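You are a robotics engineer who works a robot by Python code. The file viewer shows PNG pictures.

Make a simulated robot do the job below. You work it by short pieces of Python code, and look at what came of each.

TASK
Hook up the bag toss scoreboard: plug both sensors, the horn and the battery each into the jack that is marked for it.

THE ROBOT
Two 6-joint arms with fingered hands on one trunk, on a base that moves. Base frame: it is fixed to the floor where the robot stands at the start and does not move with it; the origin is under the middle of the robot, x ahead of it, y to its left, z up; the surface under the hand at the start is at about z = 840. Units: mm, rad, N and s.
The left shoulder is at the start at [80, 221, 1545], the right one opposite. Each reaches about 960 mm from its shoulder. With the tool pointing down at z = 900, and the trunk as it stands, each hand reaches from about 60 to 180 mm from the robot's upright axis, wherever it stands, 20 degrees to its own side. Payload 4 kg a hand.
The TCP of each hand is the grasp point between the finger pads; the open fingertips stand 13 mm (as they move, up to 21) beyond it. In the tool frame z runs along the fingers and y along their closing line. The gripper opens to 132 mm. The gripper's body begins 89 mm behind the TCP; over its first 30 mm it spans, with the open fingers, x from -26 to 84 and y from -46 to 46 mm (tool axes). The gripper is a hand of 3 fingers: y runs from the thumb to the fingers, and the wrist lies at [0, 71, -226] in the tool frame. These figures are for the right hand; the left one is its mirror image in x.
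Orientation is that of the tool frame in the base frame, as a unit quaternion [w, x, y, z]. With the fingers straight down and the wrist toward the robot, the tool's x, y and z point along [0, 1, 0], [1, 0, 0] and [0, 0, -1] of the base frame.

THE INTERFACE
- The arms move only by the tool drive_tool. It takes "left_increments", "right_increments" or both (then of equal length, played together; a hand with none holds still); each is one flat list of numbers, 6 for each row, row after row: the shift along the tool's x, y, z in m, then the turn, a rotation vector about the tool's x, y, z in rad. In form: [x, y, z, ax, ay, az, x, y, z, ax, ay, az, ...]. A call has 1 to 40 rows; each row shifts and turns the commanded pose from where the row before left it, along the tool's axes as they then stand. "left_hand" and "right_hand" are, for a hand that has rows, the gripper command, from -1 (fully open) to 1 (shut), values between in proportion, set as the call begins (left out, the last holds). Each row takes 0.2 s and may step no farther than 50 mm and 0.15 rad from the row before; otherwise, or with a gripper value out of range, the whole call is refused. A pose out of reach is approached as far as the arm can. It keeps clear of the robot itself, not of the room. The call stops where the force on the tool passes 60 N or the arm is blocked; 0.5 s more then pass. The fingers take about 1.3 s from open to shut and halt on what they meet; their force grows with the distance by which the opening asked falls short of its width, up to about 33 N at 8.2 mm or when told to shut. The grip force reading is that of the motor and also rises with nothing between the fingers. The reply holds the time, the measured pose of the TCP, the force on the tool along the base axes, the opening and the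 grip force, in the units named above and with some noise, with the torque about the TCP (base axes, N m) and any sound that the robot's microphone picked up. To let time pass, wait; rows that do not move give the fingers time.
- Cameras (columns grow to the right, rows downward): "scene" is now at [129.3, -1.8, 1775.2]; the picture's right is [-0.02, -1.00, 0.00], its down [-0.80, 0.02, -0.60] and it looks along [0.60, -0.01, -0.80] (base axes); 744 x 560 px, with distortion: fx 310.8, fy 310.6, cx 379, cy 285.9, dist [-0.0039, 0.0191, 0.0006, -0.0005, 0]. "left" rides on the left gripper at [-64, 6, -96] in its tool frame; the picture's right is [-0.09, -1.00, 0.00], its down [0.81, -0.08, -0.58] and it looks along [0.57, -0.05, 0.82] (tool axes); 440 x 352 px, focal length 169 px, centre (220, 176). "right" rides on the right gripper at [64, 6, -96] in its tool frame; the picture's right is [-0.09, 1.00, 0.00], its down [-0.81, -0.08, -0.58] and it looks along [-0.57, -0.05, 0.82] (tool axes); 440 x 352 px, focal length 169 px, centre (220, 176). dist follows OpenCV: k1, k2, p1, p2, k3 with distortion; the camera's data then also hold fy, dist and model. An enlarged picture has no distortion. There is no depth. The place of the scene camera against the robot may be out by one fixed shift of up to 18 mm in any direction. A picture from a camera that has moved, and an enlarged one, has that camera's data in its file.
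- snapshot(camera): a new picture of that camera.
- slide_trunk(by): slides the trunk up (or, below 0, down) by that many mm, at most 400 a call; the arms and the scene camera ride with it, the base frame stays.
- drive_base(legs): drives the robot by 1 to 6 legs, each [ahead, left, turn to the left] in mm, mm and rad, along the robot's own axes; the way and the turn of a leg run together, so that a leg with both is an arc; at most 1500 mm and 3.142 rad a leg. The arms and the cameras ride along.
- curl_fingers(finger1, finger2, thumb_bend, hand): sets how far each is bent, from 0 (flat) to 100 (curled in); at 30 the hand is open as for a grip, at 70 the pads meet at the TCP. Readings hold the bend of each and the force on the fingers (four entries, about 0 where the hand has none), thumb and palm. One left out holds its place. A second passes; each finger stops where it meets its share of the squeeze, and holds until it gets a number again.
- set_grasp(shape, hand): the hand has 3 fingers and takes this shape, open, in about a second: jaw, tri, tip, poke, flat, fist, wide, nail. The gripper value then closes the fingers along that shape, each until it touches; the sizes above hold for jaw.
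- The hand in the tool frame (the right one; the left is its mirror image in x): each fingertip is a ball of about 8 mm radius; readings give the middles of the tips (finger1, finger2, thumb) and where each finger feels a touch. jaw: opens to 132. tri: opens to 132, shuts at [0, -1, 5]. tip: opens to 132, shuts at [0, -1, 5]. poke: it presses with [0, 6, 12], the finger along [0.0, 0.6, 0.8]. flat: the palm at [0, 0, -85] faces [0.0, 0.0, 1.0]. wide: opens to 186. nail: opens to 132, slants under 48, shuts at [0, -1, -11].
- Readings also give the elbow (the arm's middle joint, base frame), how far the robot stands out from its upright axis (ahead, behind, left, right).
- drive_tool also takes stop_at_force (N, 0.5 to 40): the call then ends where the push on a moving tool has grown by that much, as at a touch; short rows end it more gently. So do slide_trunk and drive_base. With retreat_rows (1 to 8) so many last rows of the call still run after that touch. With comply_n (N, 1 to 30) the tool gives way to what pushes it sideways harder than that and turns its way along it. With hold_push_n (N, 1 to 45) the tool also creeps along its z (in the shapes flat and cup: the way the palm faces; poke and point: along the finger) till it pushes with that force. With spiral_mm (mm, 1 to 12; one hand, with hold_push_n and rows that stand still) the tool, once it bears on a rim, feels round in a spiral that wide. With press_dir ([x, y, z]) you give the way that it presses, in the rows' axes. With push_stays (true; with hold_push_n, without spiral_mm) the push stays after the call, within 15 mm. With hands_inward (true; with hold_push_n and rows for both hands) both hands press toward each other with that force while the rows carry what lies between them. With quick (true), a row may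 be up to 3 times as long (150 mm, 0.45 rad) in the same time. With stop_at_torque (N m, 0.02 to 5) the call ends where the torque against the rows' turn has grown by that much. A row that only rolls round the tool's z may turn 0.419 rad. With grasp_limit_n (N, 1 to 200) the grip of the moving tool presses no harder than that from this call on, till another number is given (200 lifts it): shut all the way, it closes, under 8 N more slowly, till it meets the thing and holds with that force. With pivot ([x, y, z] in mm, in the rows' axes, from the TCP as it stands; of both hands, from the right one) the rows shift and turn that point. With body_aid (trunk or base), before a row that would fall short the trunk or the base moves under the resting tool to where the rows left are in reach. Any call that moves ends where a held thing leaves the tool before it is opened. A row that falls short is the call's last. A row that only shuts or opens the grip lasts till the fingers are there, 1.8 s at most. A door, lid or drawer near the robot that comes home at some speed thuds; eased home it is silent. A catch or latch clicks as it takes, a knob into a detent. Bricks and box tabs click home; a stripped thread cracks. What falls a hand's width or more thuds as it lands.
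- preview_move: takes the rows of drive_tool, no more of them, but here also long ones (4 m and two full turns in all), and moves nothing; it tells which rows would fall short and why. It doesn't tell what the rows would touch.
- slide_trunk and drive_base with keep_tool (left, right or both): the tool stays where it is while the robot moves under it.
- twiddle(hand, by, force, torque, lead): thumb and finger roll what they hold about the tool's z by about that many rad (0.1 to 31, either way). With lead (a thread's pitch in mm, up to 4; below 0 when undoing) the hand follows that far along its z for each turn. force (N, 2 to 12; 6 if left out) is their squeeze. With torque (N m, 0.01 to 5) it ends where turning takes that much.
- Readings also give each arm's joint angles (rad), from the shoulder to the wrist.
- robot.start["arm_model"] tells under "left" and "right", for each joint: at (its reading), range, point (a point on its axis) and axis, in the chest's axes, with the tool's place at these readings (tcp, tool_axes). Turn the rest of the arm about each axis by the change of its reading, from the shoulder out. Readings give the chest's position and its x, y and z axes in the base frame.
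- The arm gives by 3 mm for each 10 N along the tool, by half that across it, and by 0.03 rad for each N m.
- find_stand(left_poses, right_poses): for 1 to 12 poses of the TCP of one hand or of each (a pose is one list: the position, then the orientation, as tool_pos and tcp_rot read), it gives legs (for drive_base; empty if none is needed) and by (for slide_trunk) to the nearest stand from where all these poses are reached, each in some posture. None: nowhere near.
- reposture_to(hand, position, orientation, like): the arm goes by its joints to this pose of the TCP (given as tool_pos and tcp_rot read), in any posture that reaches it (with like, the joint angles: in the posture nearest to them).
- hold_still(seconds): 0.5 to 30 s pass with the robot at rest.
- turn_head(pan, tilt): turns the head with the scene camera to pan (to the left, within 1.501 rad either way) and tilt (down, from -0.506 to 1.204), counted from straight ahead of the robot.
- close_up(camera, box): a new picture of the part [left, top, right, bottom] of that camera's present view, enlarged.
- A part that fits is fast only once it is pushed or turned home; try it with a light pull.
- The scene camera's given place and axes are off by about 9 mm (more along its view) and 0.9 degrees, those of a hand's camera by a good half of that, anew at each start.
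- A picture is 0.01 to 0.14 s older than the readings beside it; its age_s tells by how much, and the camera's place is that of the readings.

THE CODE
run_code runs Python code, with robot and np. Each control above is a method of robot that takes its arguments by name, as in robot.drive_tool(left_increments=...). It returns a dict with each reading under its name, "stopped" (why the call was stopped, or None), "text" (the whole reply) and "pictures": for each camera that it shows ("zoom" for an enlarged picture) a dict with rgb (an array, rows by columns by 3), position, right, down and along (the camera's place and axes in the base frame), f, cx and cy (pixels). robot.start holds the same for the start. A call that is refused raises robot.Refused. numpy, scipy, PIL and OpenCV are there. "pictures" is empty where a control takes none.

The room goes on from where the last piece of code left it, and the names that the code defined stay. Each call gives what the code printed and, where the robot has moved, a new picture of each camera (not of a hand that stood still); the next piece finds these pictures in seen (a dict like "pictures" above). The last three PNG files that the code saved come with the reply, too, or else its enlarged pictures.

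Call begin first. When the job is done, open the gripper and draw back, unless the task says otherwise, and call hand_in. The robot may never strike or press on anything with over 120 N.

Request:
begin()

```text
The code runs in /workdir/runs/start0.
time_s: 0.0
left_tool_pos: [729.7, 221.1, 1014.4]
left_tcp_rot: [0.174, 0.685, 0.685, 0.174]
left_force: [-0.6, -0.1, 0.1]
left_ft_torque: [0.02, 0.01, 0.01]
left_gripper_width: 131.8
left_grip_force: 0.0
left_shape: jaw
left_bend: [30.0, 30.0, 30.0]
left_finger forces: [0.1, 0.1, 0.0, 0.0, 0.0, 0.0]
left_fingertips: [[-12.5, 74.2, 5.4], [12.1, 74.0, 6.0], [0.0, -74.9, 4.6]]
left_joint angles: [0.0, 0.639, 0.0, 0.991, 0.0, -1.826, 0.0]
left_elbow: [334.0, 220.7, 1266.0]
right_tool_pos: [647.3, -213.0, 985.6]
right_tcp_rot: [-0.001, 0.707, 0.707, -0.001]
right_force: [-0.5, 0.4, -0.7]
right_ft_torque: [-0.01, -0.02, -0.01]
right_gripper_width: 131.6
right_grip_force: 0.0
right_shape: jaw
right_bend: [30.0, 30.0, 30.0]
right_finger forces: [0.0, 0.0, 0.0, 0.0, 0.0, 0.1]
right_fingertips: [[12.0, 74.0, 4.7], [-11.6, 74.1, 5.5], [0.1, -75.1, 3.6]]
right_joint angles: [-0.01, 0.871, 0.0, 0.459, 0.009, -2.025, 0.012]
right_elbow: [390.2, -215.5, 1330.6]
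trunk travel left (down, up): [-798.0, 42.0]
robot x, y, heading: [-2.2, 0.3, -0.001]
stands out: [807.0, 290.0, 293.0, 293.0]
chest position: [5.9, 0.4, 1544.6]
chest axes: [[1.0, 0.0, -0.0038], [0.0, 1.0, 0.0], [0.0038, 0.0, 1.0]]
head pan, tilt: [-0.021, 0.925]
at 0 s; pictures: scene, right, left
```

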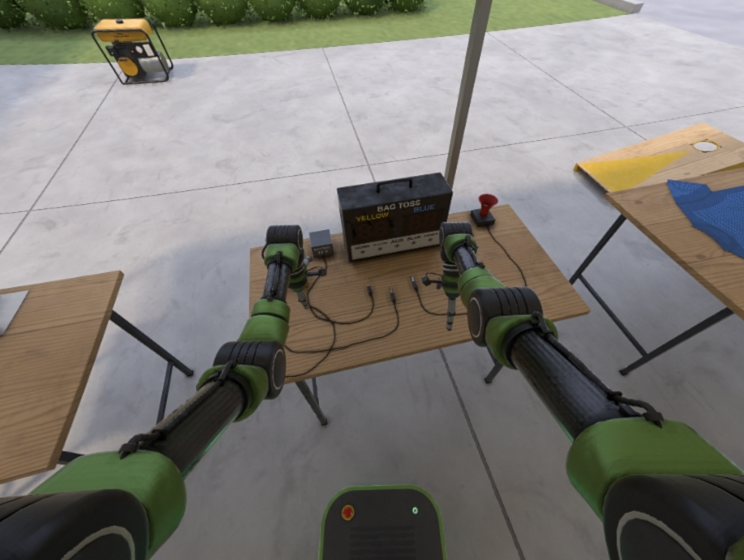

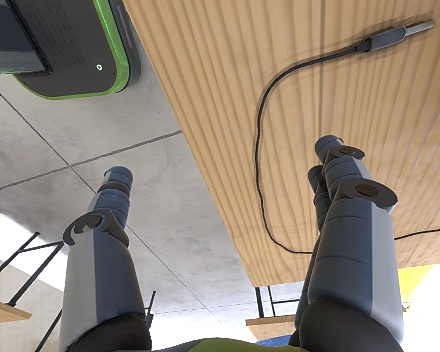

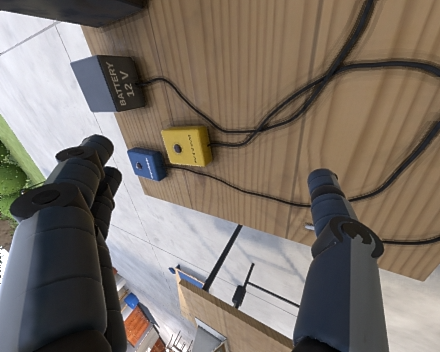

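```python
print(robot.start.keys())
print(robot.start['arm_model'])
r=robot.close_up(camera='scene',box=[330,165,460,275])
from PIL import Image
def sv(r,name,key='zoom'):
    Image.fromarray(np.asarray(r['pictures'][key]['rgb']).astype('uint8')).save(name)
sv(r,'a.png'); print({k:v for k,v in r['pictures']['zoom'].items() if k!='rgb'})
r=robot.close_up(camera='scene',box=[240,220,440,390]); sv(r,'b.png')
r=robot.close_up(camera='scene',box=[400,180,600,350]); sv(r,'c.png')
print({k:v for k,v in robot.start['pictures']['scene'].items() if k!='rgb'})
```

```text
dict_keys(['stopped', 'text', 'time_s', 'left_tool_pos', 'left_tcp_rot', 'left_force', 'left_ft_torque', 'left_gripper_width', 'left_grip_force', 'left_shape', 'left_bend', 'left_finger forces', 'left_fingertips', 'left_joint angles', 'left_elbow', 'right_tool_pos', 'right_tcp_rot', 'right_force', 'right_ft_torque', 'right_gripper_width', 'right_grip_force', 'right_shape', 'right_bend', 'right_finger forces', 'right_fingertips', 'right_joint angles', 'right_elbow', 'trunk travel left (down, up)', 'robot x, y, heading', 'stands out', 'chest position', 'chest axes', 'head pan, tilt', 'pictures', 'arm_model'])
{'left': {'at': [0.0, 0.63879, 0.0, 0.99135, 0.0, -1.82544, 0.0], 'range': [[-1.8675, 1.8675], [-1.15192, 2.16421], [0.0, 0.0], [0.03491, 2.56563], [-2.86234, 2.86234], [-2.00713, 2.00713], [-3.00197, 3.00197]], 'point': [[73.7, 220.8, 104.0], [74.1, 220.8, 0.4], [141.5, 220.8, -89.6], [329.2, 220.8, -277.0], [440.8, 220.8, -308.0], [672.9, 220.8, -293.3], [659.6, 220.8, -362.0]], 'axis': [[-0.0038, 0.0, 1.0], [0.0, -1.0, 0.0], [0.0, 0.0, 0.0], [0.0, -1.0, 0.0], [-0.998, 0.0, -0.0631], [0.0, -1.0, -0.0001], [0.1904, -0.0001, 0.9817]], 'slides': [False, False, False, False, False, False, False], 'tcp': [720.6,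 220.8, -524.9], 'tool_axes': [[0.0, 1.0, 0.0001], [0.8744, 0.0, 0.4852], [0.4852, 0.0001, -0.8744]]}, 'right': {'at': [-0.01134, 0.87022, 0.0, 0.45902, 0.00803, -2.02493, 0.01222], 'range': [[-1.8675, 1.8675], [-1.15192, 2.16421], [0.0, 0.0], [0.03491, 2.56563], [-2.86234, 2.86234], [-2.00713, 2.00713], [-3.00197, 3.00197]], 'point': [[73.7, -220.9, 104.0], [74.1, -220.9, 0.4], [160.4, -219.9, -71.8], [386.0, -217.3, -211.1], [483.4, -216.2, -273.8], [709.4, -213.7, -328.6], [664.7, -213.7, -382.5]], 'axis': [[0.0038, 0.0, -1.0], [0.0113, -0.9999, 0.0], [0.0, 0.0, 0.0], [0.0113, -0.9999, 0.0], [0.9718, 0.011, -0.2356], [0.0094, -0.9999, -0.0078], [-0.6381, 0.0, -0.77]], 'slides': [False, False, False, False, False, False, False], 'tcp': [640.1, -213.7, -554.6], 'tool_axes': [[0.0, 1.0, 0.0], [1.0, 0.0, 0.0061], [0.0061, 0.0, -1.0]]}}
{'position': array([ 129.3,   -1.8, 1775.2]), 'right': array([-2.030e-02, -9.998e-01,  1.000e-04]), 'down': array([-0.8013,  0.0162, -0.5981]), 'along': array([ 0.5979, -0.0122, -0.8015]), 'f': 1592.5, 'cx': 289.6, 'cy': 620.4, 'age_s': 0.034}
{'position': array([ 129.3,   -1.8, 1775.2]), 'right': array([-2.030e-02, -9.998e-01,  1.000e-04]), 'down': array([-0.8013,  0.0162, -0.5981]), 'along': array([ 0.5979, -0.0122, -0.8015]), 'f': 310.8, 'cx': 379.0, 'cy': 285.9, 'fy': 310.6, 'dist': array([-0.0039,  0.0191,  0.0006, -0.0005,  0.    ]), 'model': 'radial', 'age_s': 0.034}
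at 0 s; pictures: a.png, b.png, c.png
```

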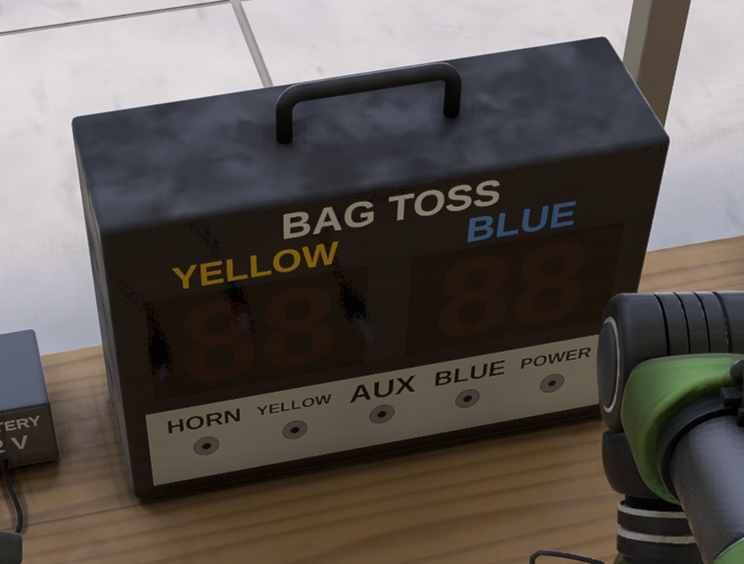

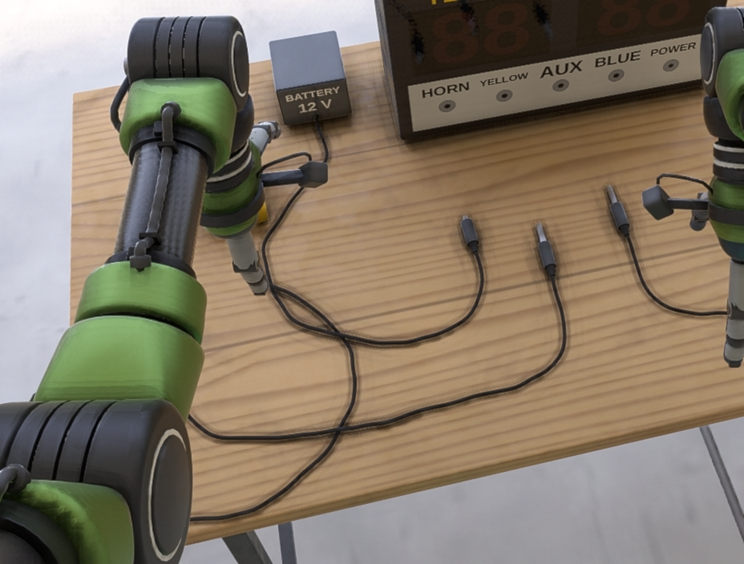

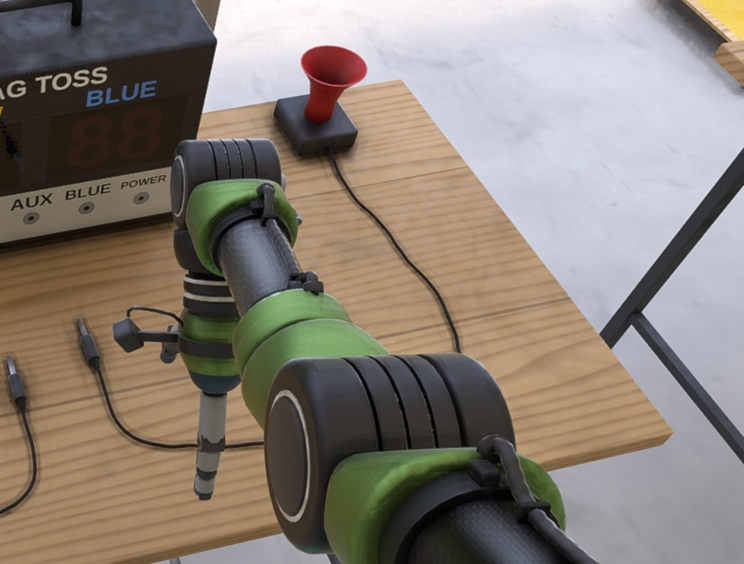

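```python
import cv2, json
from scipy.spatial.transform import Rotation as Rot
np.set_printoptions(precision=3,suppress=True,linewidth=160)
S={'last':robot.start}
def upd(r):
    if 'left_tool_pos' in r or 'right_tool_pos' in r:
        d=dict(S['last']); d.update(r); S['last']=d
    return r
def q2R(q): return Rot.from_quat([q[1],q[2],q[3],q[0]]).as_matrix()
def R2q(R):
    q=Rot.from_matrix(R).as_quat(); return [float(q[3]),float(q[0]),float(q[1]),float(q[2])]
def pose(h):
    r=S['last']; return np.array(r[h+'_tool_pos'],float), q2R(r[h+'_tcp_rot'])
def rows_between(p0,R0,p1,R1,step=40,astep=0.12,n=None):
    rv=Rot.from_matrix(R0.T@R1).as_rotvec()
    if n is None: n=max(1,int(np.ceil(np.linalg.norm(p1-p0)/step)),int(np.ceil(np.linalg.norm(rv)/astep)))
    rows=[];R=R0.copy();d=(p1-p0)/n;dR=Rot.from_rotvec(rv/n).as_matrix()
    for i in range(n):
        rows+=list(R.T@d/1000)+list(rv/n); R=R@dR
    return [float(x) for x in rows]
def brief(r,h):
    print(h,'t',r.get('time_s'),'pos',r[h+'_tool_pos'],'q',r[h+'_tcp_rot'],'F',r[h+'_force'],'w',r[h+'_gripper_width'],'g',r[h+'_grip_force'],'stop',r['stopped'])
def ray(pic,u,v):
    f=pic['f'];fy=pic.get('fy',f)
    if 'dist' in pic and pic['dist'] is not None:
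        K=np.array([[f,0,pic['cx']],[0,fy,pic['cy']],[0,0,1]])
        x,y=cv2.undistortPoints(np.array([[[u,v]]],float),K,np.array(pic['dist'],float))[0,0]
    else: x=(u-pic['cx'])/f;y=(v-pic['cy'])/fy
    d=np.array(pic['along'])+x*np.array(pic['right'])+y*np.array(pic['down'])
    return np.array(pic['position'],float),d/np.linalg.norm(d)
def onz(pic,u,v,z):
    o,d=ray(pic,u,v); return o+d*(z-o[2])/d[2]
def proj(pic,P):
    d=np.array(P,float)-np.array(pic['position'])
    z=d@np.array(pic['along'])
    return np.array([pic['cx']+pic['f']*(d@np.array(pic['right']))/z, pic['cy']+pic.get('fy',pic['f'])*(d@np.array(pic['down']))/z])
def tri(rs):
    A=np.zeros((3,3));b=np.zeros(3)
    for o,d in rs:
        M=np.eye(3)-np.outer(d,d);A+=M;b+=M@o
    P=np.linalg.solve(A,b)
    return P,[float(np.linalg.norm(np.cross(P-o,d))) for o,d in rs]
PIC={}
def zoom(cam,box,name):
    r=robot.close_up(camera=cam,box=[int(x) for x in box]); p=r['pictures']['zoom']; PIC[name]=p
    Image.fromarray(np.asarray(p['rgb']).astype('uint8')).save(name+'.png'); return p
def snap(cam,name):
    r=robot.snapshot(camera=cam); p=r['pictures'][cam]; PIC[name]=p; return p
zoom('left',[120,40,440,296],'l0')
zoom('right',[320,0,440,96],'r0')
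s0=robot.start['pictures']['scene']
for n,(u,v) in dict(tl=(251,247),tr=(508,205),br=(590,312),bl=(285,383),b1=(349,261),pA=(367,285),pB=(391,288),pC=(412,277)).items(): print(n,onz(s0,u,v,840))
print(robot.preview_move(left_increments=[0,0,-0.05,0,0,0])['text'])
```

```text
tl [1038.886  509.645  840.   ]
tr [1286.033 -627.321  840.   ]
br [ 697.323 -758.192  840.   ]
bl [464.061 277.307 840.   ]
b1 [953.495 101.213 840.   ]
pA [832.078  29.016 840.   ]
pB [816.24  -60.655 840.   ]
pC [ 867.015 -143.505  840.   ]
every row is in reach
left fingertips at the last pose, as now bent (base frame): [[770.0, 209.0, 1091.0], [770.0, 233.0, 1091.0], [639.0, 221.0, 1020.0]]
at 0 s; pictures: scene, l0.png, r0.png
```

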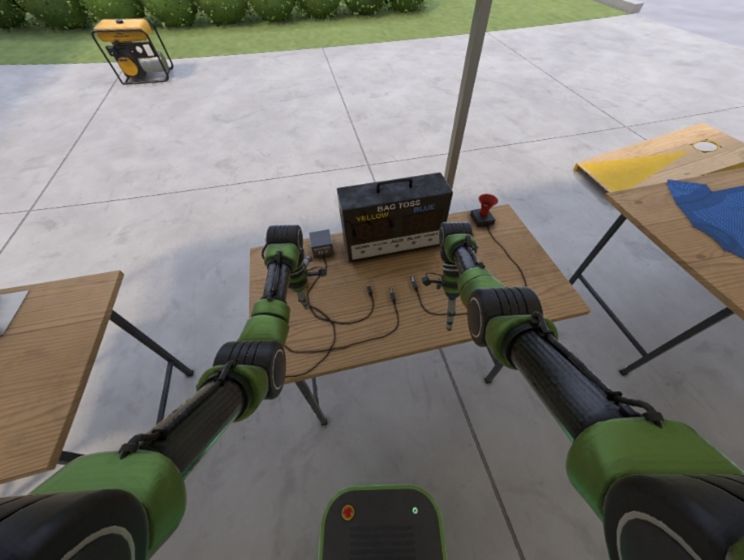

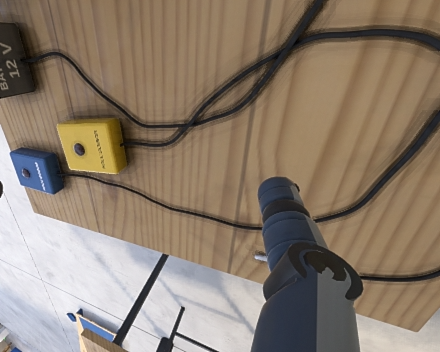

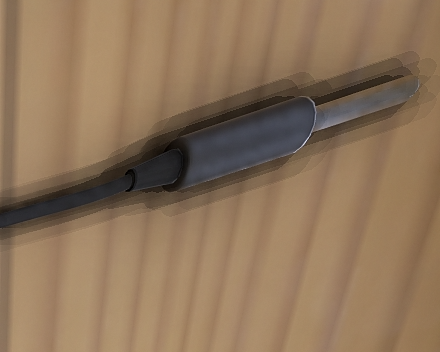

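```python
def Rz(a): return Rot.from_rotvec([0,0,a]).as_matrix()
def go(h,p1,R1=None,step=40,astep=0.12,n=None,hand=None,check=True,quiet=False,**kw):
    p0,R0=pose(h)
    if R1 is None: R1=R0
    rows=rows_between(p0,R0,np.array(p1,float),R1,step,astep,n)
    if check:
        t=robot.preview_move(**{h+'_increments':rows[:240]})['text']
        if not t.startswith('every row is in reach'):
            print('PREVIEW:',t); return None
    a={h+'_increments':rows}
    if hand is not None: a[h+'_hand']=hand
    r=upd(robot.drive_tool(**a,**kw))
    if not quiet: brief(r,h)
    return r
pL,RL=pose('left');pR,RR=pose('right')
go('left',pL+[0,0,100]); go('right',pR+[0,0,130])
pL,RL=pose('left');pR,RR=pose('right')
shL=np.array([80,221,0]);shR=np.array([80,-221,0])
go('left',shL+Rz(0.9)@(pL-shL),Rz(0.9)@RL)
go('right',shR+Rz(-0.95)@(pR-shR),Rz(-0.95)@RR)
p=zoom('scene',[235,190,435,390],'s1')
p=zoom('scene',[380,180,600,360],'s2')
```

```text
PREVIEW: left hand would fall short: row 3 (row 3: joint 5 at its end (1 is at the shoulder); short by 29.0 mm and 0.0 rad; no clear posture reaches the last pose from here; it does with the base 0.0 mm ahead and 200.0 to the left; it does with the tool turned by [0.157, -0.192, 0.087] rad about the base axes; with body_aid the robot looks for a place from which the rows are in reach)
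left fingertips at the last pose, as now bent (base frame): [[794.0, 209.0, 1147.0], [794.0, 233.0, 1147.0], [663.0, 221.0, 1076.0]]
PREVIEW: right hand would fall short: row 1, 2, 3, 4 (row 1: joint 5 at its end (1 is at the shoulder); short by 31.0 mm and 0.0 rad; no clear posture reaches the last pose from here; with body_aid the robot looks for a place from which the rows are in reach)
right fingertips at the last pose, as now bent (base frame): [[718.0, -202.0, 1112.0], [718.0, -226.0, 1112.0], [569.0, -214.0, 1113.0]]
left t 4.3 pos [481.6, 729.7, 1017.5] q [0.084, 0.319, 0.915, 0.233] F [0.2, -0.5, -0.3] w 131.8 g 0.0 stop None
PREVIEW: right hand would fall short: row 1, 2, 3, 4, 5, 10, 11, 12, 13 (row 1: joint 5 at its end (1 is at the shoulder); short by 35.0 mm and 0.07 rad; another posture of the arm reaches the last pose; with body_aid the robot looks for a place from which the rows are in reach)
right fingertips at the last pose, as now bent (base frame): [[466.0, -731.0, 980.0], [447.0, -745.0, 980.0], [370.0, -617.0, 981.0]]
at 4 s; pictures: scene, left, s1.png, s2.png
```

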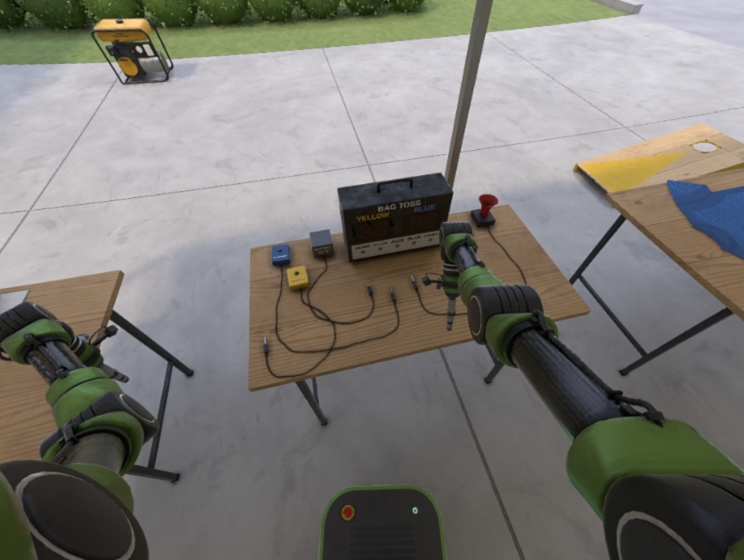

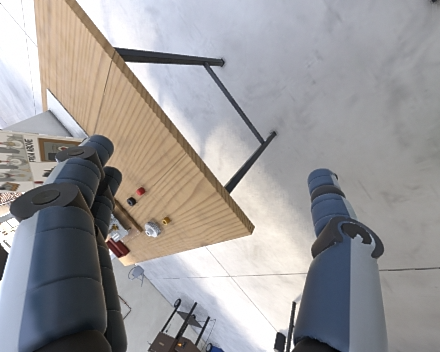

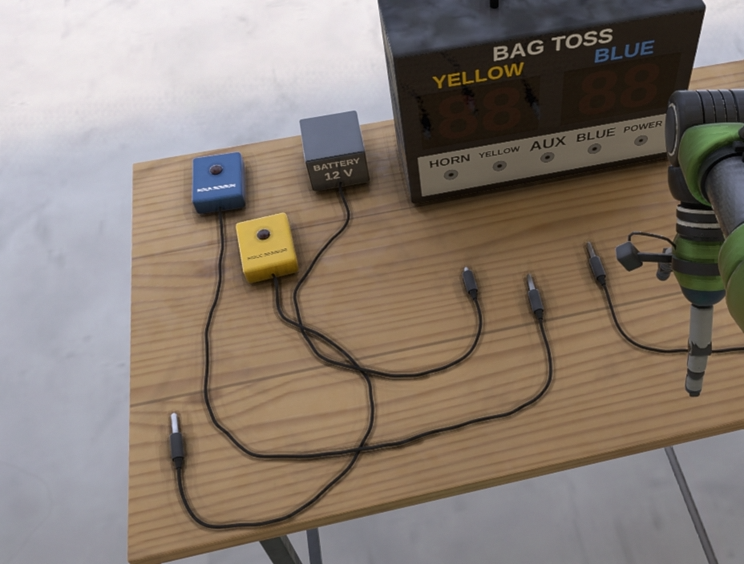

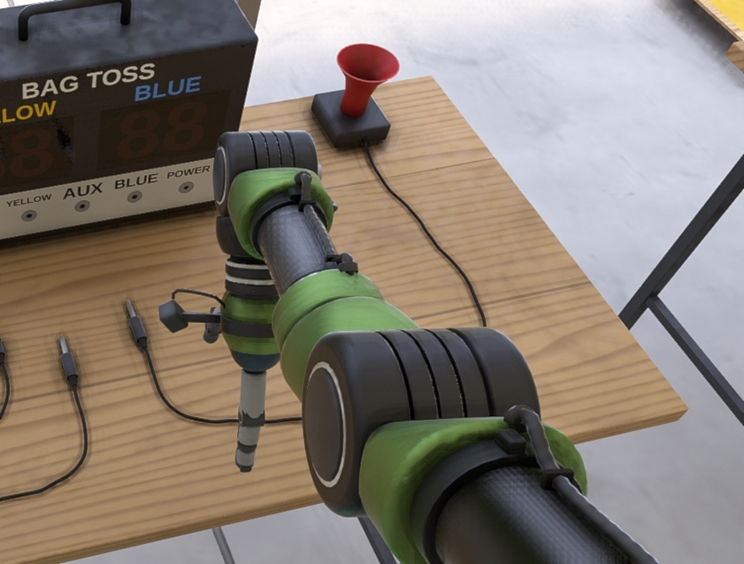

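```python
zoom('scene',[290,275,360,345],'s3')
zoom('scene',[355,265,435,325],'s4')
zoom('scene',[245,320,345,390],'s5')
```

```text
at 4 s; pictures: s3.png, s4.png, s5.png
```

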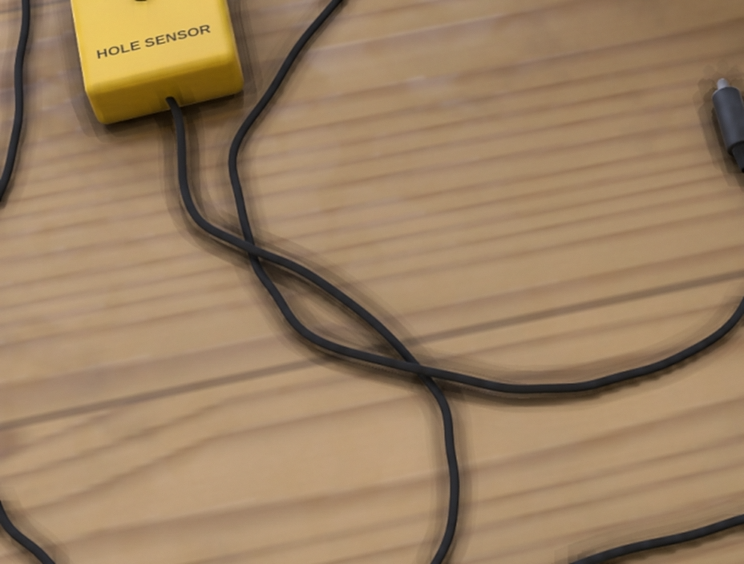

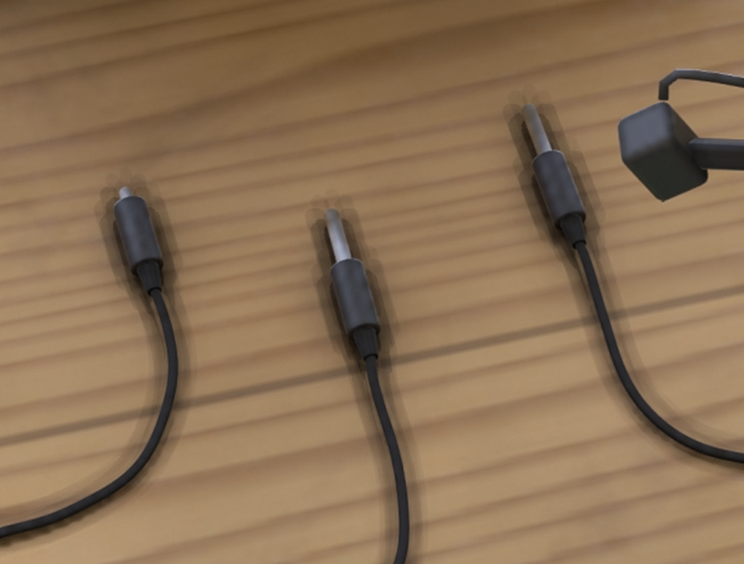

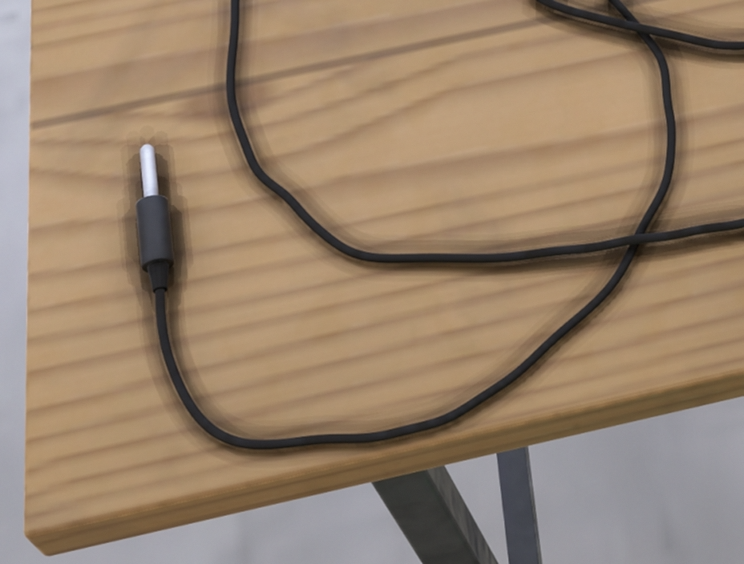

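```python
ims=[]
for sh in ['jaw','tri','tip','nail']:
    r=upd(robot.set_grasp(shape=sh,hand='left'))
    print(sh,'open',r['left_fingertips'],r['left_gripper_width'])
    for g in [0.5,0.78]:
        r=upd(robot.drive_tool(left_increments=[0]*6*4,left_hand=g))
        print(g,r['left_fingertips'],r['left_gripper_width'],r['left_bend'])
    ims.append(np.asarray(snap('left','t')['rgb']))
Image.fromarray(np.vstack([np.hstack(ims[:2]),np.hstack(ims[2:])]).astype('uint8')).save('shapes.png')
print(r['text'])
s=seen['scene'] if 'scene' in seen else None
```

```text
jaw open [[-12.5, 74.2, 5.4], [12.1, 74.0, 6.0], [0.0, -74.9, 4.6]] 131.8
0.5 [[-11.9, 24.4, 5.1], [12.1, 24.2, 5.1], [0.2, -25.3, 3.7]] 31.1 [60.0, 60.0, 60.0]
0.78 [[-12.4, 14.9, 4.6], [11.8, 15.0, 4.7], [-0.1, -15.9, 3.8]] 15.1 [66.0, 66.0, 65.0]
tri open [[-12.2, 71.7, 6.4], [11.8, 71.8, 6.1], [-0.2, -74.5, 5.6]] 130.4
0.5 [[-12.6, 24.2, 6.0], [12.1, 23.5, 5.1], [-0.1, -25.1, 4.4]] 31.8 [60.0, 60.0, 60.0]
0.78 [[-12.2, 15.7, 4.5], [11.7, 17.2, 5.2], [-0.2, -15.7, 4.0]] 14.3 [65.0, 65.0, 66.0]
tip open [[-12.6, 72.7, 6.5], [11.2, 72.3, 5.8], [0.3, -74.3, 4.2]] 131.6
0.5 [[-12.0, 23.9, 4.3], [11.5, 24.6, 4.9], [0.6, -24.9, 4.6]] 31.0 [60.0, 60.0, 61.0]
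0.78 [[-12.2, 15.4, 5.0], [12.9, 15.4, 5.0], [-0.6, -15.7, 3.9]] 13.8 [66.0, 66.0, 66.0]
nail open [[-11.5, 71.6, 5.4], [11.7, 71.4, 6.5], [-0.5, -74.3, 5.2]] 131.3
0.5 [[-12.4, 23.7, -11.6], [11.6, 23.9, -11.2], [0.2, -26.1, -12.0]] 32.4 [65.0, 65.0, 48.0]
0.78 [[-11.2, 15.7, -11.2], [11.9, 15.0, -11.0], [-0.1, -15.4, -12.8]] 14.1 [71.0, 71.0, 52.0]
time_s: 24.4
left_tool_pos: [481.5, 729.4, 1017.2]
left_tcp_rot: [0.084, 0.319, 0.915, 0.233]
left_force: [-0.4, -0.3, 0.4]
left_mean force: [-0.19, -0.18, 0.0]
left_ft_torque: [-0.01, -0.01, 0.02]
left_gripper_width: 14.1
left_grip_force: 0.0
left_shape: nail
left_bend: [71.0, 71.0, 52.0]
left_finger forces: [0.2, 0.0, 0.1, 0.1, 0.0, 0.0]
left_fingertips: [[-11.2, 15.7, -11.2], [11.9, 15.0, -11.0], [-0.1, -15.4, -12.8]]
left_joint angles: [0.908, 0.639, 0.0, 0.998, 0.005, -1.834, -0.009]
left_elbow: [236.0, 423.0, 1265.3]
right_tool_pos: [647.8, -213.4, 986.0]
right_tcp_rot: [-0.001, 0.707, 0.707, -0.002]
right_force: [0.0, 0.3, 0.3]
right_mean force: [0.03, 0.0, 0.09]
right_ft_torque: [0.0, -0.01, 0.04]
right_gripper_width: 131.6
right_grip_force: 0.1
right_shape: jaw
right_bend: [30.0, 30.0, 30.0]
right_finger forces: [0.0, 0.1, 0.1, 0.0, 0.0, 0.0]
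right_fingertips: [[12.0, 74.0, 4.7], [-11.6, 74.1, 5.5], [0.1, -75.1, 3.6]]
right_joint angles: [-0.01, 0.88, 0.0, 0.438, 0.009, -2.016, 0.012]
right_elbow: [390.6, -216.6, 1335.1]
left joints allow a turn about the tool's z of: [2.967, -2.967]
trunk travel left (down, up): [-798.0, 42.0]
robot x, y, heading: [-2.2, 0.3, -0.001]
stands out: [774.0, 290.0, 773.0, 291.0]
chest position: [4.2, 1.4, 1544.9]
chest axes: [[1.0, 0.0, -0.0032], [0.0, 1.0, -0.0013], [0.0032, 0.0013, 1.0]]
head pan, tilt: [-0.021, 0.927]
at 24 s; pictures: scene, left, shapes.png
```

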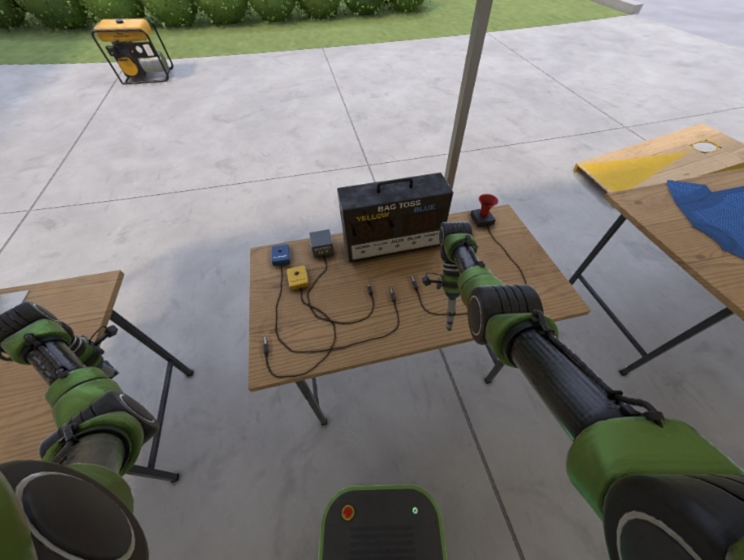

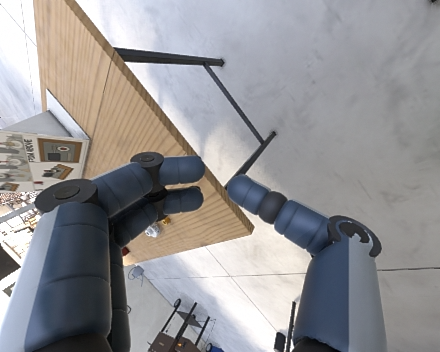

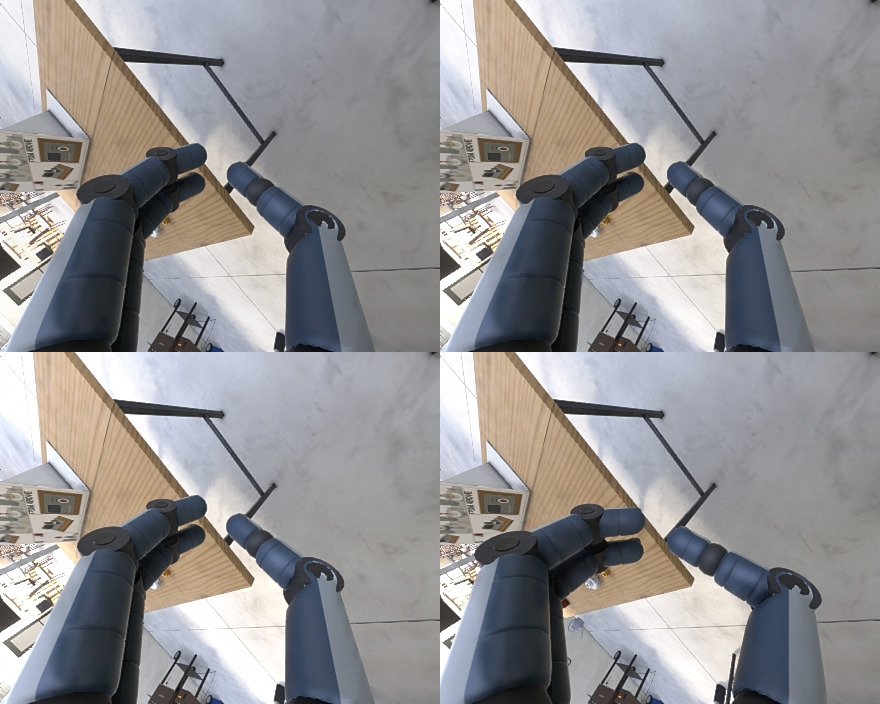

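```python
r=upd(robot.set_grasp(shape='jaw',hand='left'))
a=zoom('scene',[330,165,460,275],'a')
s1=PIC['s1'];s2=PIC['s2']
bl=onz(a,138,497,840); br=onz(a,598,420,840)
print(bl,br)
e=(br-bl);e/=np.linalg.norm(e); nrm=np.array([-e[1],e[0],0]); print('yaw',np.degrees(np.arctan2(nrm[1],nrm[0])))
def onplane(pic,u,v,P,n):
    o,d=ray(pic,u,v); return o+d*((P-o)@n)/(d@n)
for n_,(u,v) in dict(tl=(99,229),tr=(668,137),horn=(206,446),yel=(294,430),aux=(381,414),blue=(467,398),pow=(552,383)).items():
    P=onplane(a,u,v,bl,nrm); print(n_,P,(P-bl)@e)
print('back top',onz(a,74,119,1090),onz(a,604,38,1090),onz(a,99,229,1090))
cab=dict(bat=[(341,187),(348,215),(325,248),(296,295),(302,330),(322,360),(365,372),(420,375),(465,358),(481,320),(476,300)],
 yel=[(276,277),(279,315),(330,340),(366,372),(372,420),(355,458),(315,500),(270,522),(215,525),(188,510),(179,468)],
 blu=[(221,212),(221,270),(208,330),(207,400),(225,432),(255,456),(330,454),(400,443),(470,421),(520,411),(548,385),(549,350),(541,320)])
for k,v in cab.items():
    P=np.array([onz(s1,x,y,842) for x,y in v]); print(k,np.linalg.norm(np.diff(P,axis=0),axis=1).sum(),P[0],P[-1])
s4=PIC['s4'];s5=PIC['s5']
for k,pic,pts in [('A',s4,[(123,187),(129,200),(147,266),(155,290)]),('B',s4,[(331,209),(346,264),(365,332),(371,357)]),('C',s4,[(529,105),(548,156),(571,220),(579,244)]),('D',s5,[(147,145),(152,200),(157,265),(160,290)])]:
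    P=np.array([onz(pic,x,y,847) for x,y in pts]); d=P[0]-P[-1]
    print(k,P[:,:2].round(1).tolist(),np.linalg.norm(np.diff(P,axis=0),axis=1),np.degrees(np.arctan2(d[1],d[0])))
print('horn',onz(s2,366,145,848),onz(s2,484,325,842),onz(s2,300,419,842),onz(s2,190,420,842))
```

```text
[948.942 100.362 840.   ] [1024.506 -268.87   840.   ]
yaw 11.565992240457327
tl [ 947.834  105.776 1103.145] -5.5259721052850965
tr [1025.491 -273.683 1111.396] 381.79767847264844
horn [960.111  45.784 884.741] 55.7093858822684
yel [973.866 -21.428 886.47 ] 124.3142195400188
aux [987.637 -88.716 888.403] 192.997279486632
blue [1001.415 -156.041  890.542] 261.71736810745864
pow [1015.224 -223.514  891.771] 330.58874826932794
back top [1082.436  131.436 1090.   ] [1173.147 -254.396 1090.   ] [ 963.863  107.837 1090.   ]
bat 587.0025397708264 [979.165 203.489 842.   ] [778.45   11.647 842.   ]
yel 592.2560460081062 [820.588 275.709 842.   ] [552.238 350.971 842.   ]
blu 857.5235134930333 [935.265 367.244 842.   ] [745.765 -71.065 842.   ]
A [[828.0, 25.2], [821.4, 22.8], [788.8, 15.7], [777.2, 12.6]] [ 7.001 33.366 12.002] 13.890756235427869
B [[815.3, -58.0], [788.2, -62.8], [755.7, -68.7], [744.1, -70.4]] [27.522 33.015 11.789] 9.859721279468987
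C [[867.0, -141.7], [840.4, -147.2], [808.0, -153.5], [796.2, -155.6]] [27.138 32.976 12.038] 11.129513609397753
D [[618.9, 368.5], [591.9, 360.9], [561.0, 352.7], [549.4, 349.2]] [28.071 31.958 12.122] 15.553755003901403
horn [1136.544 -495.521  848.   ] [ 825.58 -568.19  842.  ] [ 697.824 -321.344  842.   ] [ 698.915 -197.667  842.   ]
at 25 s; pictures: scene, left, a.png
```

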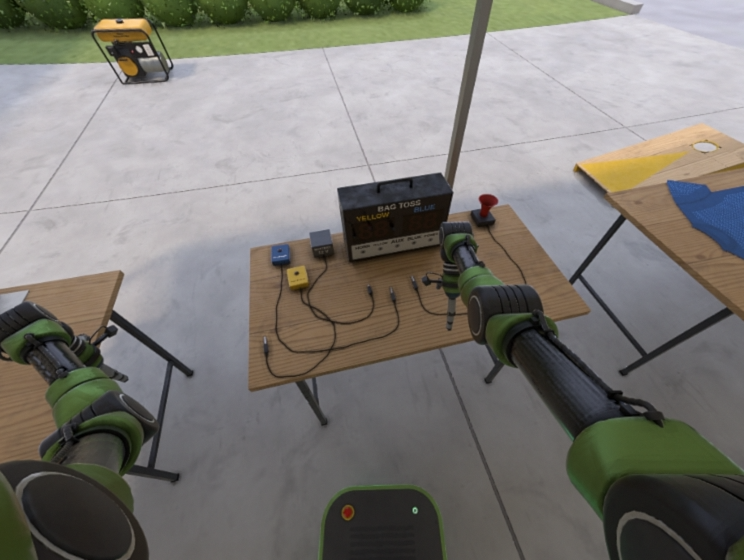

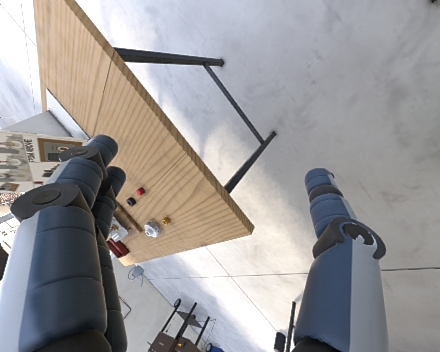

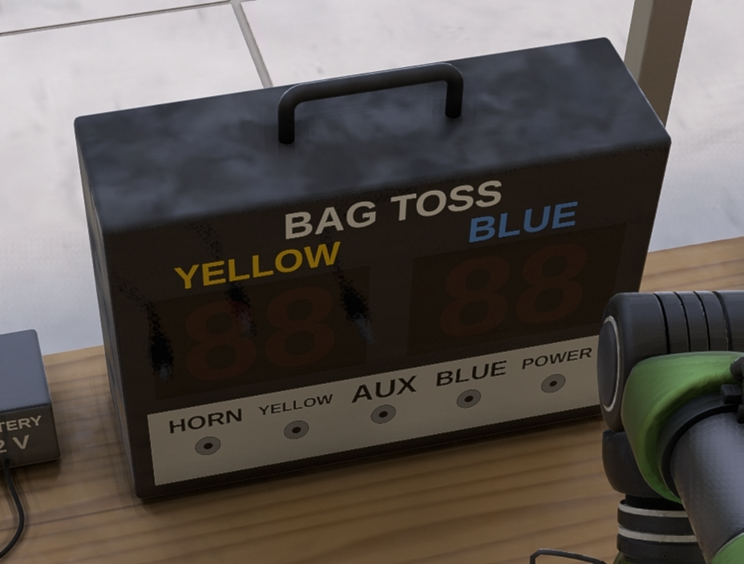

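```python
from scipy.optimize import least_squares
AM=robot.start['arm_model']
def fk(h,q,chest=None):
    m=AM[h];R=np.eye(3);t=np.zeros(3);pts=[]
    for i in range(7):
        p=np.array(m['point'][i]);ax=np.array(m['axis'][i]);pts.append(R@p+t)
        if np.linalg.norm(ax)<0.5: continue
        Ri=Rot.from_rotvec(ax/np.linalg.norm(ax)*(q[i]-m['at'][i])).as_matrix()
        t=t+R@(p-Ri@p);R=R@Ri
    cp,cR=chest if chest is not None else (np.array(S['last']['chest position']),np.array(S['last']['chest axes']).T)
    return cp+cR@(R@np.array(m['tcp'])+t), cR@R@np.array(m['tool_axes']).T, np.array([cp+cR@p for p in pts])
def ik(h,P,R,q0=None,chest=None):
    m=AM[h];idx=[0,1,3,4,5,6]
    q0=np.array(S['last'][h+'_joint angles'] if q0 is None else q0,float)
    lo=np.array([m['range'][i][0] for i in idx]);hi=np.array([m['range'][i][1] for i in idx])
    def f(x):
        q=np.zeros(7);q[idx]=x;p,Rr,_=fk(h,q,chest)
        return np.r_[p-P,300*Rot.from_matrix(R.T@Rr).as_rotvec()]
    s=least_squares(f,np.clip(q0[idx],lo+1e-3,hi-1e-3),bounds=(lo,hi));q=np.zeros(7);q[idx]=s.x
    return q,np.linalg.norm(s.fun)
def gripR(h,yaw,tilt,roll=0):
    # plug axis = forward(yaw); tool z leans forward by tilt; roll about plug axis
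    t=np.radians(tilt);z=np.array([np.sin(t),0,-np.cos(t)]);y=np.array([0,1.,0]) if h=='right' else np.array([0,-1.,0])
    R=np.column_stack([np.cross(y,z),y,z])
    return Rz(np.radians(yaw))@Rot.from_rotvec([np.radians(roll),0,0]).as_matrix()@R
print(fk('right',S['last']['right_joint angles'])[0],pose('right')[0])
T=dict(A=(803,19,852),B=(770,-66,852),C=(822,-150,852),horn=(940,42,888),yel=(954,-25,888),blue=(982,-160,888),pow=(995,-227,888),D=(575,356,852))
for dx,dz in [(0,0),(0,-150),(100,0),(100,-150),(150,-100)]:
    ch=(np.array([5+dx,0,1545+dz]),np.eye(3));print('stand',dx,dz)
    for k,P in T.items():
        h='left' if k in('D','yel') else 'right'
        q,e=ik(h,np.array(P,float),gripR(h,12,10),q0=[0,0.7,0,0.8,(-0.6 if h=='right' else 0.6),-1.4,0],chest=ch)
        print('  ',k,h,q.round(2),round(e,1))
```

```text
[ 642.722 -213.525  988.124] [ 647.8 -213.5  986. ]
stand 0 0
   A right [-0.4   0.86  0.    0.21 -0.81 -1.01 -0.89] 132.2
   B right [-0.31  0.83  0.    0.21 -0.83 -1.   -0.95] 88.2
   C right [-0.17  0.85  0.    0.21 -0.87 -0.9  -1.03] 110.3
   horn right [-0.36  0.95  0.    0.21 -0.82 -0.95 -0.93] 218.5
   yel left [-0.34  0.97  0.    0.21 -0.68 -1.13 -0.69] 243.4
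   blue right [-0.12  0.95  0.    0.21 -0.87 -0.82 -1.08] 212.8
   pow right [-0.04  0.95  0.    0.21 -0.89 -0.77 -1.12] 218.7
   D left [ 0.12  0.32  0.    0.97 -0.75 -1.29 -1.21] 0.0
stand 0 -150
   A right [-0.41  1.04  0.    0.21 -0.75 -1.22 -1.04] 67.7
   B right [-0.32  1.02  0.    0.21 -0.76 -1.22 -1.12] 21.0
   C right [-0.18  1.02  0.    0.21 -0.78 -1.1  -1.21] 43.3
   horn right [-0.37  1.11  0.    0.21 -0.76 -1.1  -1.07] 162.8
   yel left [-0.35  1.13  0.    0.21 -0.66 -1.3  -0.79] 190.7
   blue right [-0.13  1.11  0.    0.21 -0.79 -0.97 -1.23] 155.6
   pow right [-0.05  1.11  0.    0.21 -0.8  -0.92 -1.28] 161.4
   D left [ 0.12  0.26  0.    1.51 -0.71 -1.65 -1.52] 0.0
stand 100 0
   A right [-0.47  0.82  0.    0.21 -0.78 -1.11 -0.85] 67.4
   B right [-0.38  0.78  0.    0.21 -0.82 -1.09 -0.91] 22.7
   C right [-0.21  0.79  0.    0.21 -0.86 -0.97 -1.01] 40.1
   horn right [-0.41  0.92  0.    0.21 -0.79 -1.03 -0.92] 147.0
   yel left [-0.39  0.94  0.    0.21 -0.66 -1.22 -0.66] 172.1
   blue right [-0.14  0.91  0.    0.21 -0.86 -0.89 -1.08] 135.5
   pow right [-0.06  0.91  0.    0.21 -0.87 -0.83 -1.14] 140.3
   D left [ 0.16  0.02  0.    1.37 -0.73 -1.34 -1.3 ] 0.0
stand 100 -150
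   A right [-0.49  0.99  0.    0.24 -0.73 -1.37 -1.03] 0.0
   B right [-0.38  0.57  0.    1.02 -0.71 -1.57 -1.35] 0.0
   C right [-0.22  0.67  0.    0.85 -0.71 -1.41 -1.42] 0.0
   horn right [-0.42  1.09  0.    0.21 -0.74 -1.23 -1.06] 89.3
   yel left [-0.4   1.11  0.    0.21 -0.64 -1.42 -0.78] 117.6
   blue right [-0.15  1.09  0.    0.21 -0.77 -1.08 -1.26] 76.0
   pow right [-0.06  1.09  0.    0.21 -0.77 -1.02 -1.32] 80.5
   D left [ 0.15 -0.01  0.    1.84 -0.71 -1.68 -1.59] 0.0
stand 150 -100
   A right [-0.52  0.72  0.    0.61 -0.71 -1.47 -1.07] 0.0
   B right [-0.42  0.43  0.    1.11 -0.71 -1.55 -1.28] 0.0
   C right [-0.24  0.51  0.    0.98 -0.71 -1.4  -1.38] 0.0
   horn right [-0.45  1.02  0.    0.21 -0.75 -1.22 -1.01] 71.1
   yel left [-0.42  1.04  0.    0.21 -0.63 -1.42 -0.73] 98.4
   blue right [-0.17  1.01  0.    0.21 -0.79 -1.07 -1.21] 54.8
   pow right [-0.07  1.01  0.    0.21 -0.79 -1.   -1.27] 58.7
   D left [ 0.18 -0.15  0.    1.84 -0.7  -1.55 -1.52] 0.0
at 25 s; pictures: none, as the robot has not moved
```

```python
YAW=12.0
U=np.array([np.cos(np.radians(YAW)),np.sin(np.radians(YAW)),0]);V=np.array([-U[1],U[0],0]);Z=np.array([0,0,1.])
def uv(P): return np.array([P@U,P@V,P[2]])
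def fromuv(u,v,z): return u*U+v*V+z*Z
for (u,v,dz) in [(230,-60,-200),(230,-60,-250),(230,-100,-200),(230,-200,-200),(230,100,-200)]:
    ch=(fromuv(u+5,v,1545+dz),Rz(np.radians(YAW)));print('stand',u,v,dz)
    for k,P in T.items():
      for h in (['left','right'] if k in('D','yel') else ['right']):
        q,e=ik(h,np.array(P,float),gripR(h,12,10),q0=[0,0.7,0,0.8,(-0.6),-1.4,-1],chest=ch)
        print('  ',k,h,q.round(2),round(e,1),'elbow',uv(fk(h,q,ch)[2][3]).round())
for h,P in [('right',(480,-260,1010)),('left',(480,330,1010))]:
    p0,R0=pose(h)
    print(h,ik(h,np.array(P,float),gripR(h,0,10)))
    print(robot.preview_move(**{h+'_increments':rows_between(p0,R0,np.array(P,float),gripR(h,0,10))})['text'])
```

```text
stand 230 -60 -200
   A right [-0.43  0.3   0.    1.59 -0.76 -1.97 -1.36] 0.0 elbow [ 445. -219. 1000.]
   B right [-0.31  0.11  0.    1.85 -0.77 -1.94 -1.49] 0.0 elbow [ 386. -256.  977.]
   C right [-0.08  0.15  0.    1.8  -0.73 -1.78 -1.65] 0.0 elbow [ 404. -273.  981.]
   horn right [-0.33  0.69  0.    1.07 -0.73 -1.8  -1.34] 0.0 elbow [ 564. -194. 1082.]
   yel left [-0.66  1.15  0.    0.21 -0.63 -1.62 -0.8 ] 41.6 elbow [ 592.  -59. 1228.]
   yel right [-0.22  0.63  0.    1.18 -0.73 -1.76 -1.45] 0.0 elbow [ 556. -226. 1066.]
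   blue right [ 0.02  0.58  0.    1.26 -0.7  -1.64 -1.65] 0.0 elbow [ 549. -285. 1054.]
   pow right [ 0.13  0.6   0.    1.24 -0.67 -1.56 -1.73] 0.0 elbow [ 550. -313. 1057.]
   D left [-0.01 -0.21  0.    2.19 -0.72 -1.76 -1.72] 0.0 elbow [269. 161. 971.]
   D right [-1.11  0.93  0.    0.51 -0.46 -2.01 -0.47] 8.9 elbow [ 453.    8. 1152.]
stand 230 -60 -250
   A right [-0.42  0.32  0.    1.69 -0.8  -2.01 -1.46] 14.6 elbow [ 452. -217.  953.]
   B right [-0.31  0.15  0.    1.95 -0.81 -2.01 -1.6 ] 7.5 elbow [ 398. -253.  930.]
   C right [-0.08  0.19  0.    1.9  -0.75 -1.88 -1.75] 0.0 elbow [ 420. -272.  935.]
   horn right [-0.33  0.72  0.    1.17 -0.75 -1.89 -1.43] 0.0 elbow [ 570. -192. 1039.]
   yel left [-0.66  1.22  0.    0.21 -0.63 -1.7  -0.84] 30.4 elbow [ 597.  -64. 1202.]
   yel right [-0.22  0.66  0.    1.27 -0.75 -1.85 -1.54] 0.0 elbow [ 564. -224. 1023.]
   blue right [ 0.02  0.62  0.    1.35 -0.71 -1.73 -1.73] 0.0 elbow [ 558. -285. 1013.]
   pow right [ 0.13  0.63  0.    1.33 -0.67 -1.66 -1.81] 0.0 elbow [ 559. -314. 1015.]
   D left [-0.01 -0.15  0.    2.3  -0.74 -1.88 -1.83] 0.0 elbow [290. 161. 919.]
   D right [-1.11  1.1   0.    0.29 -0.46 -2.01 -0.46] 28.3 elbow [ 466.   34. 1161.]
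stand 230 -100 -200
   A right [-0.5   0.35  0.    1.52 -0.76 -2.   -1.29] 0.0 elbow [ 455. -241. 1007.]
   B right [-0.4   0.15  0.    1.81 -0.78 -1.99 -1.42] 0.0 elbow [ 396. -284.  981.]
   C right [-0.17  0.16  0.    1.79 -0.75 -1.84 -1.58] 0.0 elbow [ 407. -304.  982.]
   horn right [-0.39  0.74  0.    0.97 -0.72 -1.81 -1.26] 0.0 elbow [ 571. -214. 1096.]
   yel left [-0.62  1.14  0.    0.21 -0.64 -1.63 -0.84] 23.4 elbow [ 600.  -87. 1226.]
   yel right [-0.28  0.66  0.    1.12 -0.73 -1.78 -1.39] 0.0 elbow [ 560. -248. 1074.]
   blue right [-0.05  0.59  0.    1.25 -0.71 -1.68 -1.59] 0.0 elbow [ 549. -308. 1055.]
   pow right [ 0.06  0.58  0.    1.26 -0.69 -1.61 -1.68] 0.0 elbow [ 548. -336. 1054.]
   D left [ 0.13 -0.2   0.    2.19 -0.67 -1.68 -1.82] 0.0 elbow [272. 116. 970.]
   D right [-1.14  1.09  0.    0.21 -0.42 -1.86 -0.38] 11.7 elbow [ 457.   -3. 1206.]
stand 230 -200 -200
   A right [-0.66  0.51  0.    1.27 -0.71 -2.01 -1.09] 7.7 elbow [ 481. -289. 1037.]
   B right [-0.59  0.25  0.    1.64 -0.75 -2.01 -1.24] 21.1 elbow [ 418. -350.  992.]
   C right [-0.39  0.23  0.    1.69 -0.77 -1.96 -1.41] 0.0 elbow [ 425. -374.  990.]
   horn right [-0.53  0.97  0.    0.55 -0.68 -1.74 -1.02] 0.0 elbow [ 596. -254. 1166.]
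   yel left [-0.5   0.89  0.    0.69 -0.7  -1.78 -1.09] 0.0 elbow [ 588. -130. 1141.]
   yel right [-0.43  0.79  0.    0.88 -0.71 -1.8  -1.2 ] 0.0 elbow [ 577. -297. 1111.]
   blue right [-0.22  0.63  0.    1.18 -0.73 -1.76 -1.45] 0.0 elbow [ 555. -365. 1066.]
   pow right [-0.11  0.59  0.    1.25 -0.72 -1.71 -1.55] 0.0 elbow [ 549. -395. 1056.]
   D left [ 0.45 -0.13  0.    2.12 -0.55 -1.52 -2.06] 0.0 elbow [302.  17. 969.]
   D right [-1.19  1.12  0.    0.21 -0.39 -1.78 -0.33] 79.8 elbow [ 442.  -92. 1218.]
stand 230 100 -200
   A right [-0.1   0.19  0.    1.75 -0.73 -1.78 -1.63] 0.0 elbow [ 419. -110.  985.]
   B right [ 0.08  0.06  0.    1.91 -0.69 -1.7  -1.78] 0.0 elbow [ 372. -126.  974.]
   C right [ 0.29  0.19  0.    1.75 -0.62 -1.56 -1.91] 0.0 elbow [ 415. -152.  985.]
   horn right [-0.06  0.59  0.    1.25 -0.71 -1.68 -1.58] 0.0 elbow [ 550. -105. 1056.]
   yel left [-0.81  1.18  0.    0.21 -0.57 -1.57 -0.66] 124.4 elbow [ 559.   60. 1238.]
   yel right [ 0.05  0.59  0.    1.25 -0.69 -1.61 -1.67] 0.0 elbow [ 550. -134. 1056.]
   blue right [ 0.28  0.66  0.    1.12 -0.63 -1.43 -1.82] 0.0 elbow [ 560. -194. 1074.]
   pow right [ 0.39  0.74  0.    0.99 -0.6  -1.32 -1.87] 0.0 elbow [ 569. -227. 1094.]
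   D left [-0.49 -0.13  0.    2.09 -0.77 -2.01 -1.36] 18.2 elbow [301. 326. 969.]
   D right [-0.93  0.3   0.    1.47 -0.63 -2.01 -0.86] 77.8 elbow [398.  -4. 998.]
right (array([-0.084, -0.034,  0.   ,  1.898, -0.717, -1.715, -1.586]), np.float64(2.290590856161676e-12))
right hand would fall short: row 1, 2, 3, 4, 5, 6, 7, 8, 9, 10, 11, 12, 13, 14 (row 1: joint 5 at its end (1 is at the shoulder); short by 12.0 mm and 0.105 rad; another posture of the arm reaches the last pose; with body_aid the robot looks for a place from which the rows are in reach)
right fingertips at the last pose, as now bent (base frame): [[466.0, -186.0, 1004.0], [489.0, -186.0, 1008.0], [477.0, -335.0, 1006.0]]
left (array([ 0.103, -0.032,  0.   ,  1.898, -0.678, -1.6  , -1.726]), np.float64(3.121322673356791e-13))
every row is in reach
left fingertips at the last pose, as now bent (base frame): [[469.0, 257.0, 999.0], [493.0, 258.0, 1003.0], [480.0, 404.0, 1004.0]]
at 25 s; pictures: scene
```

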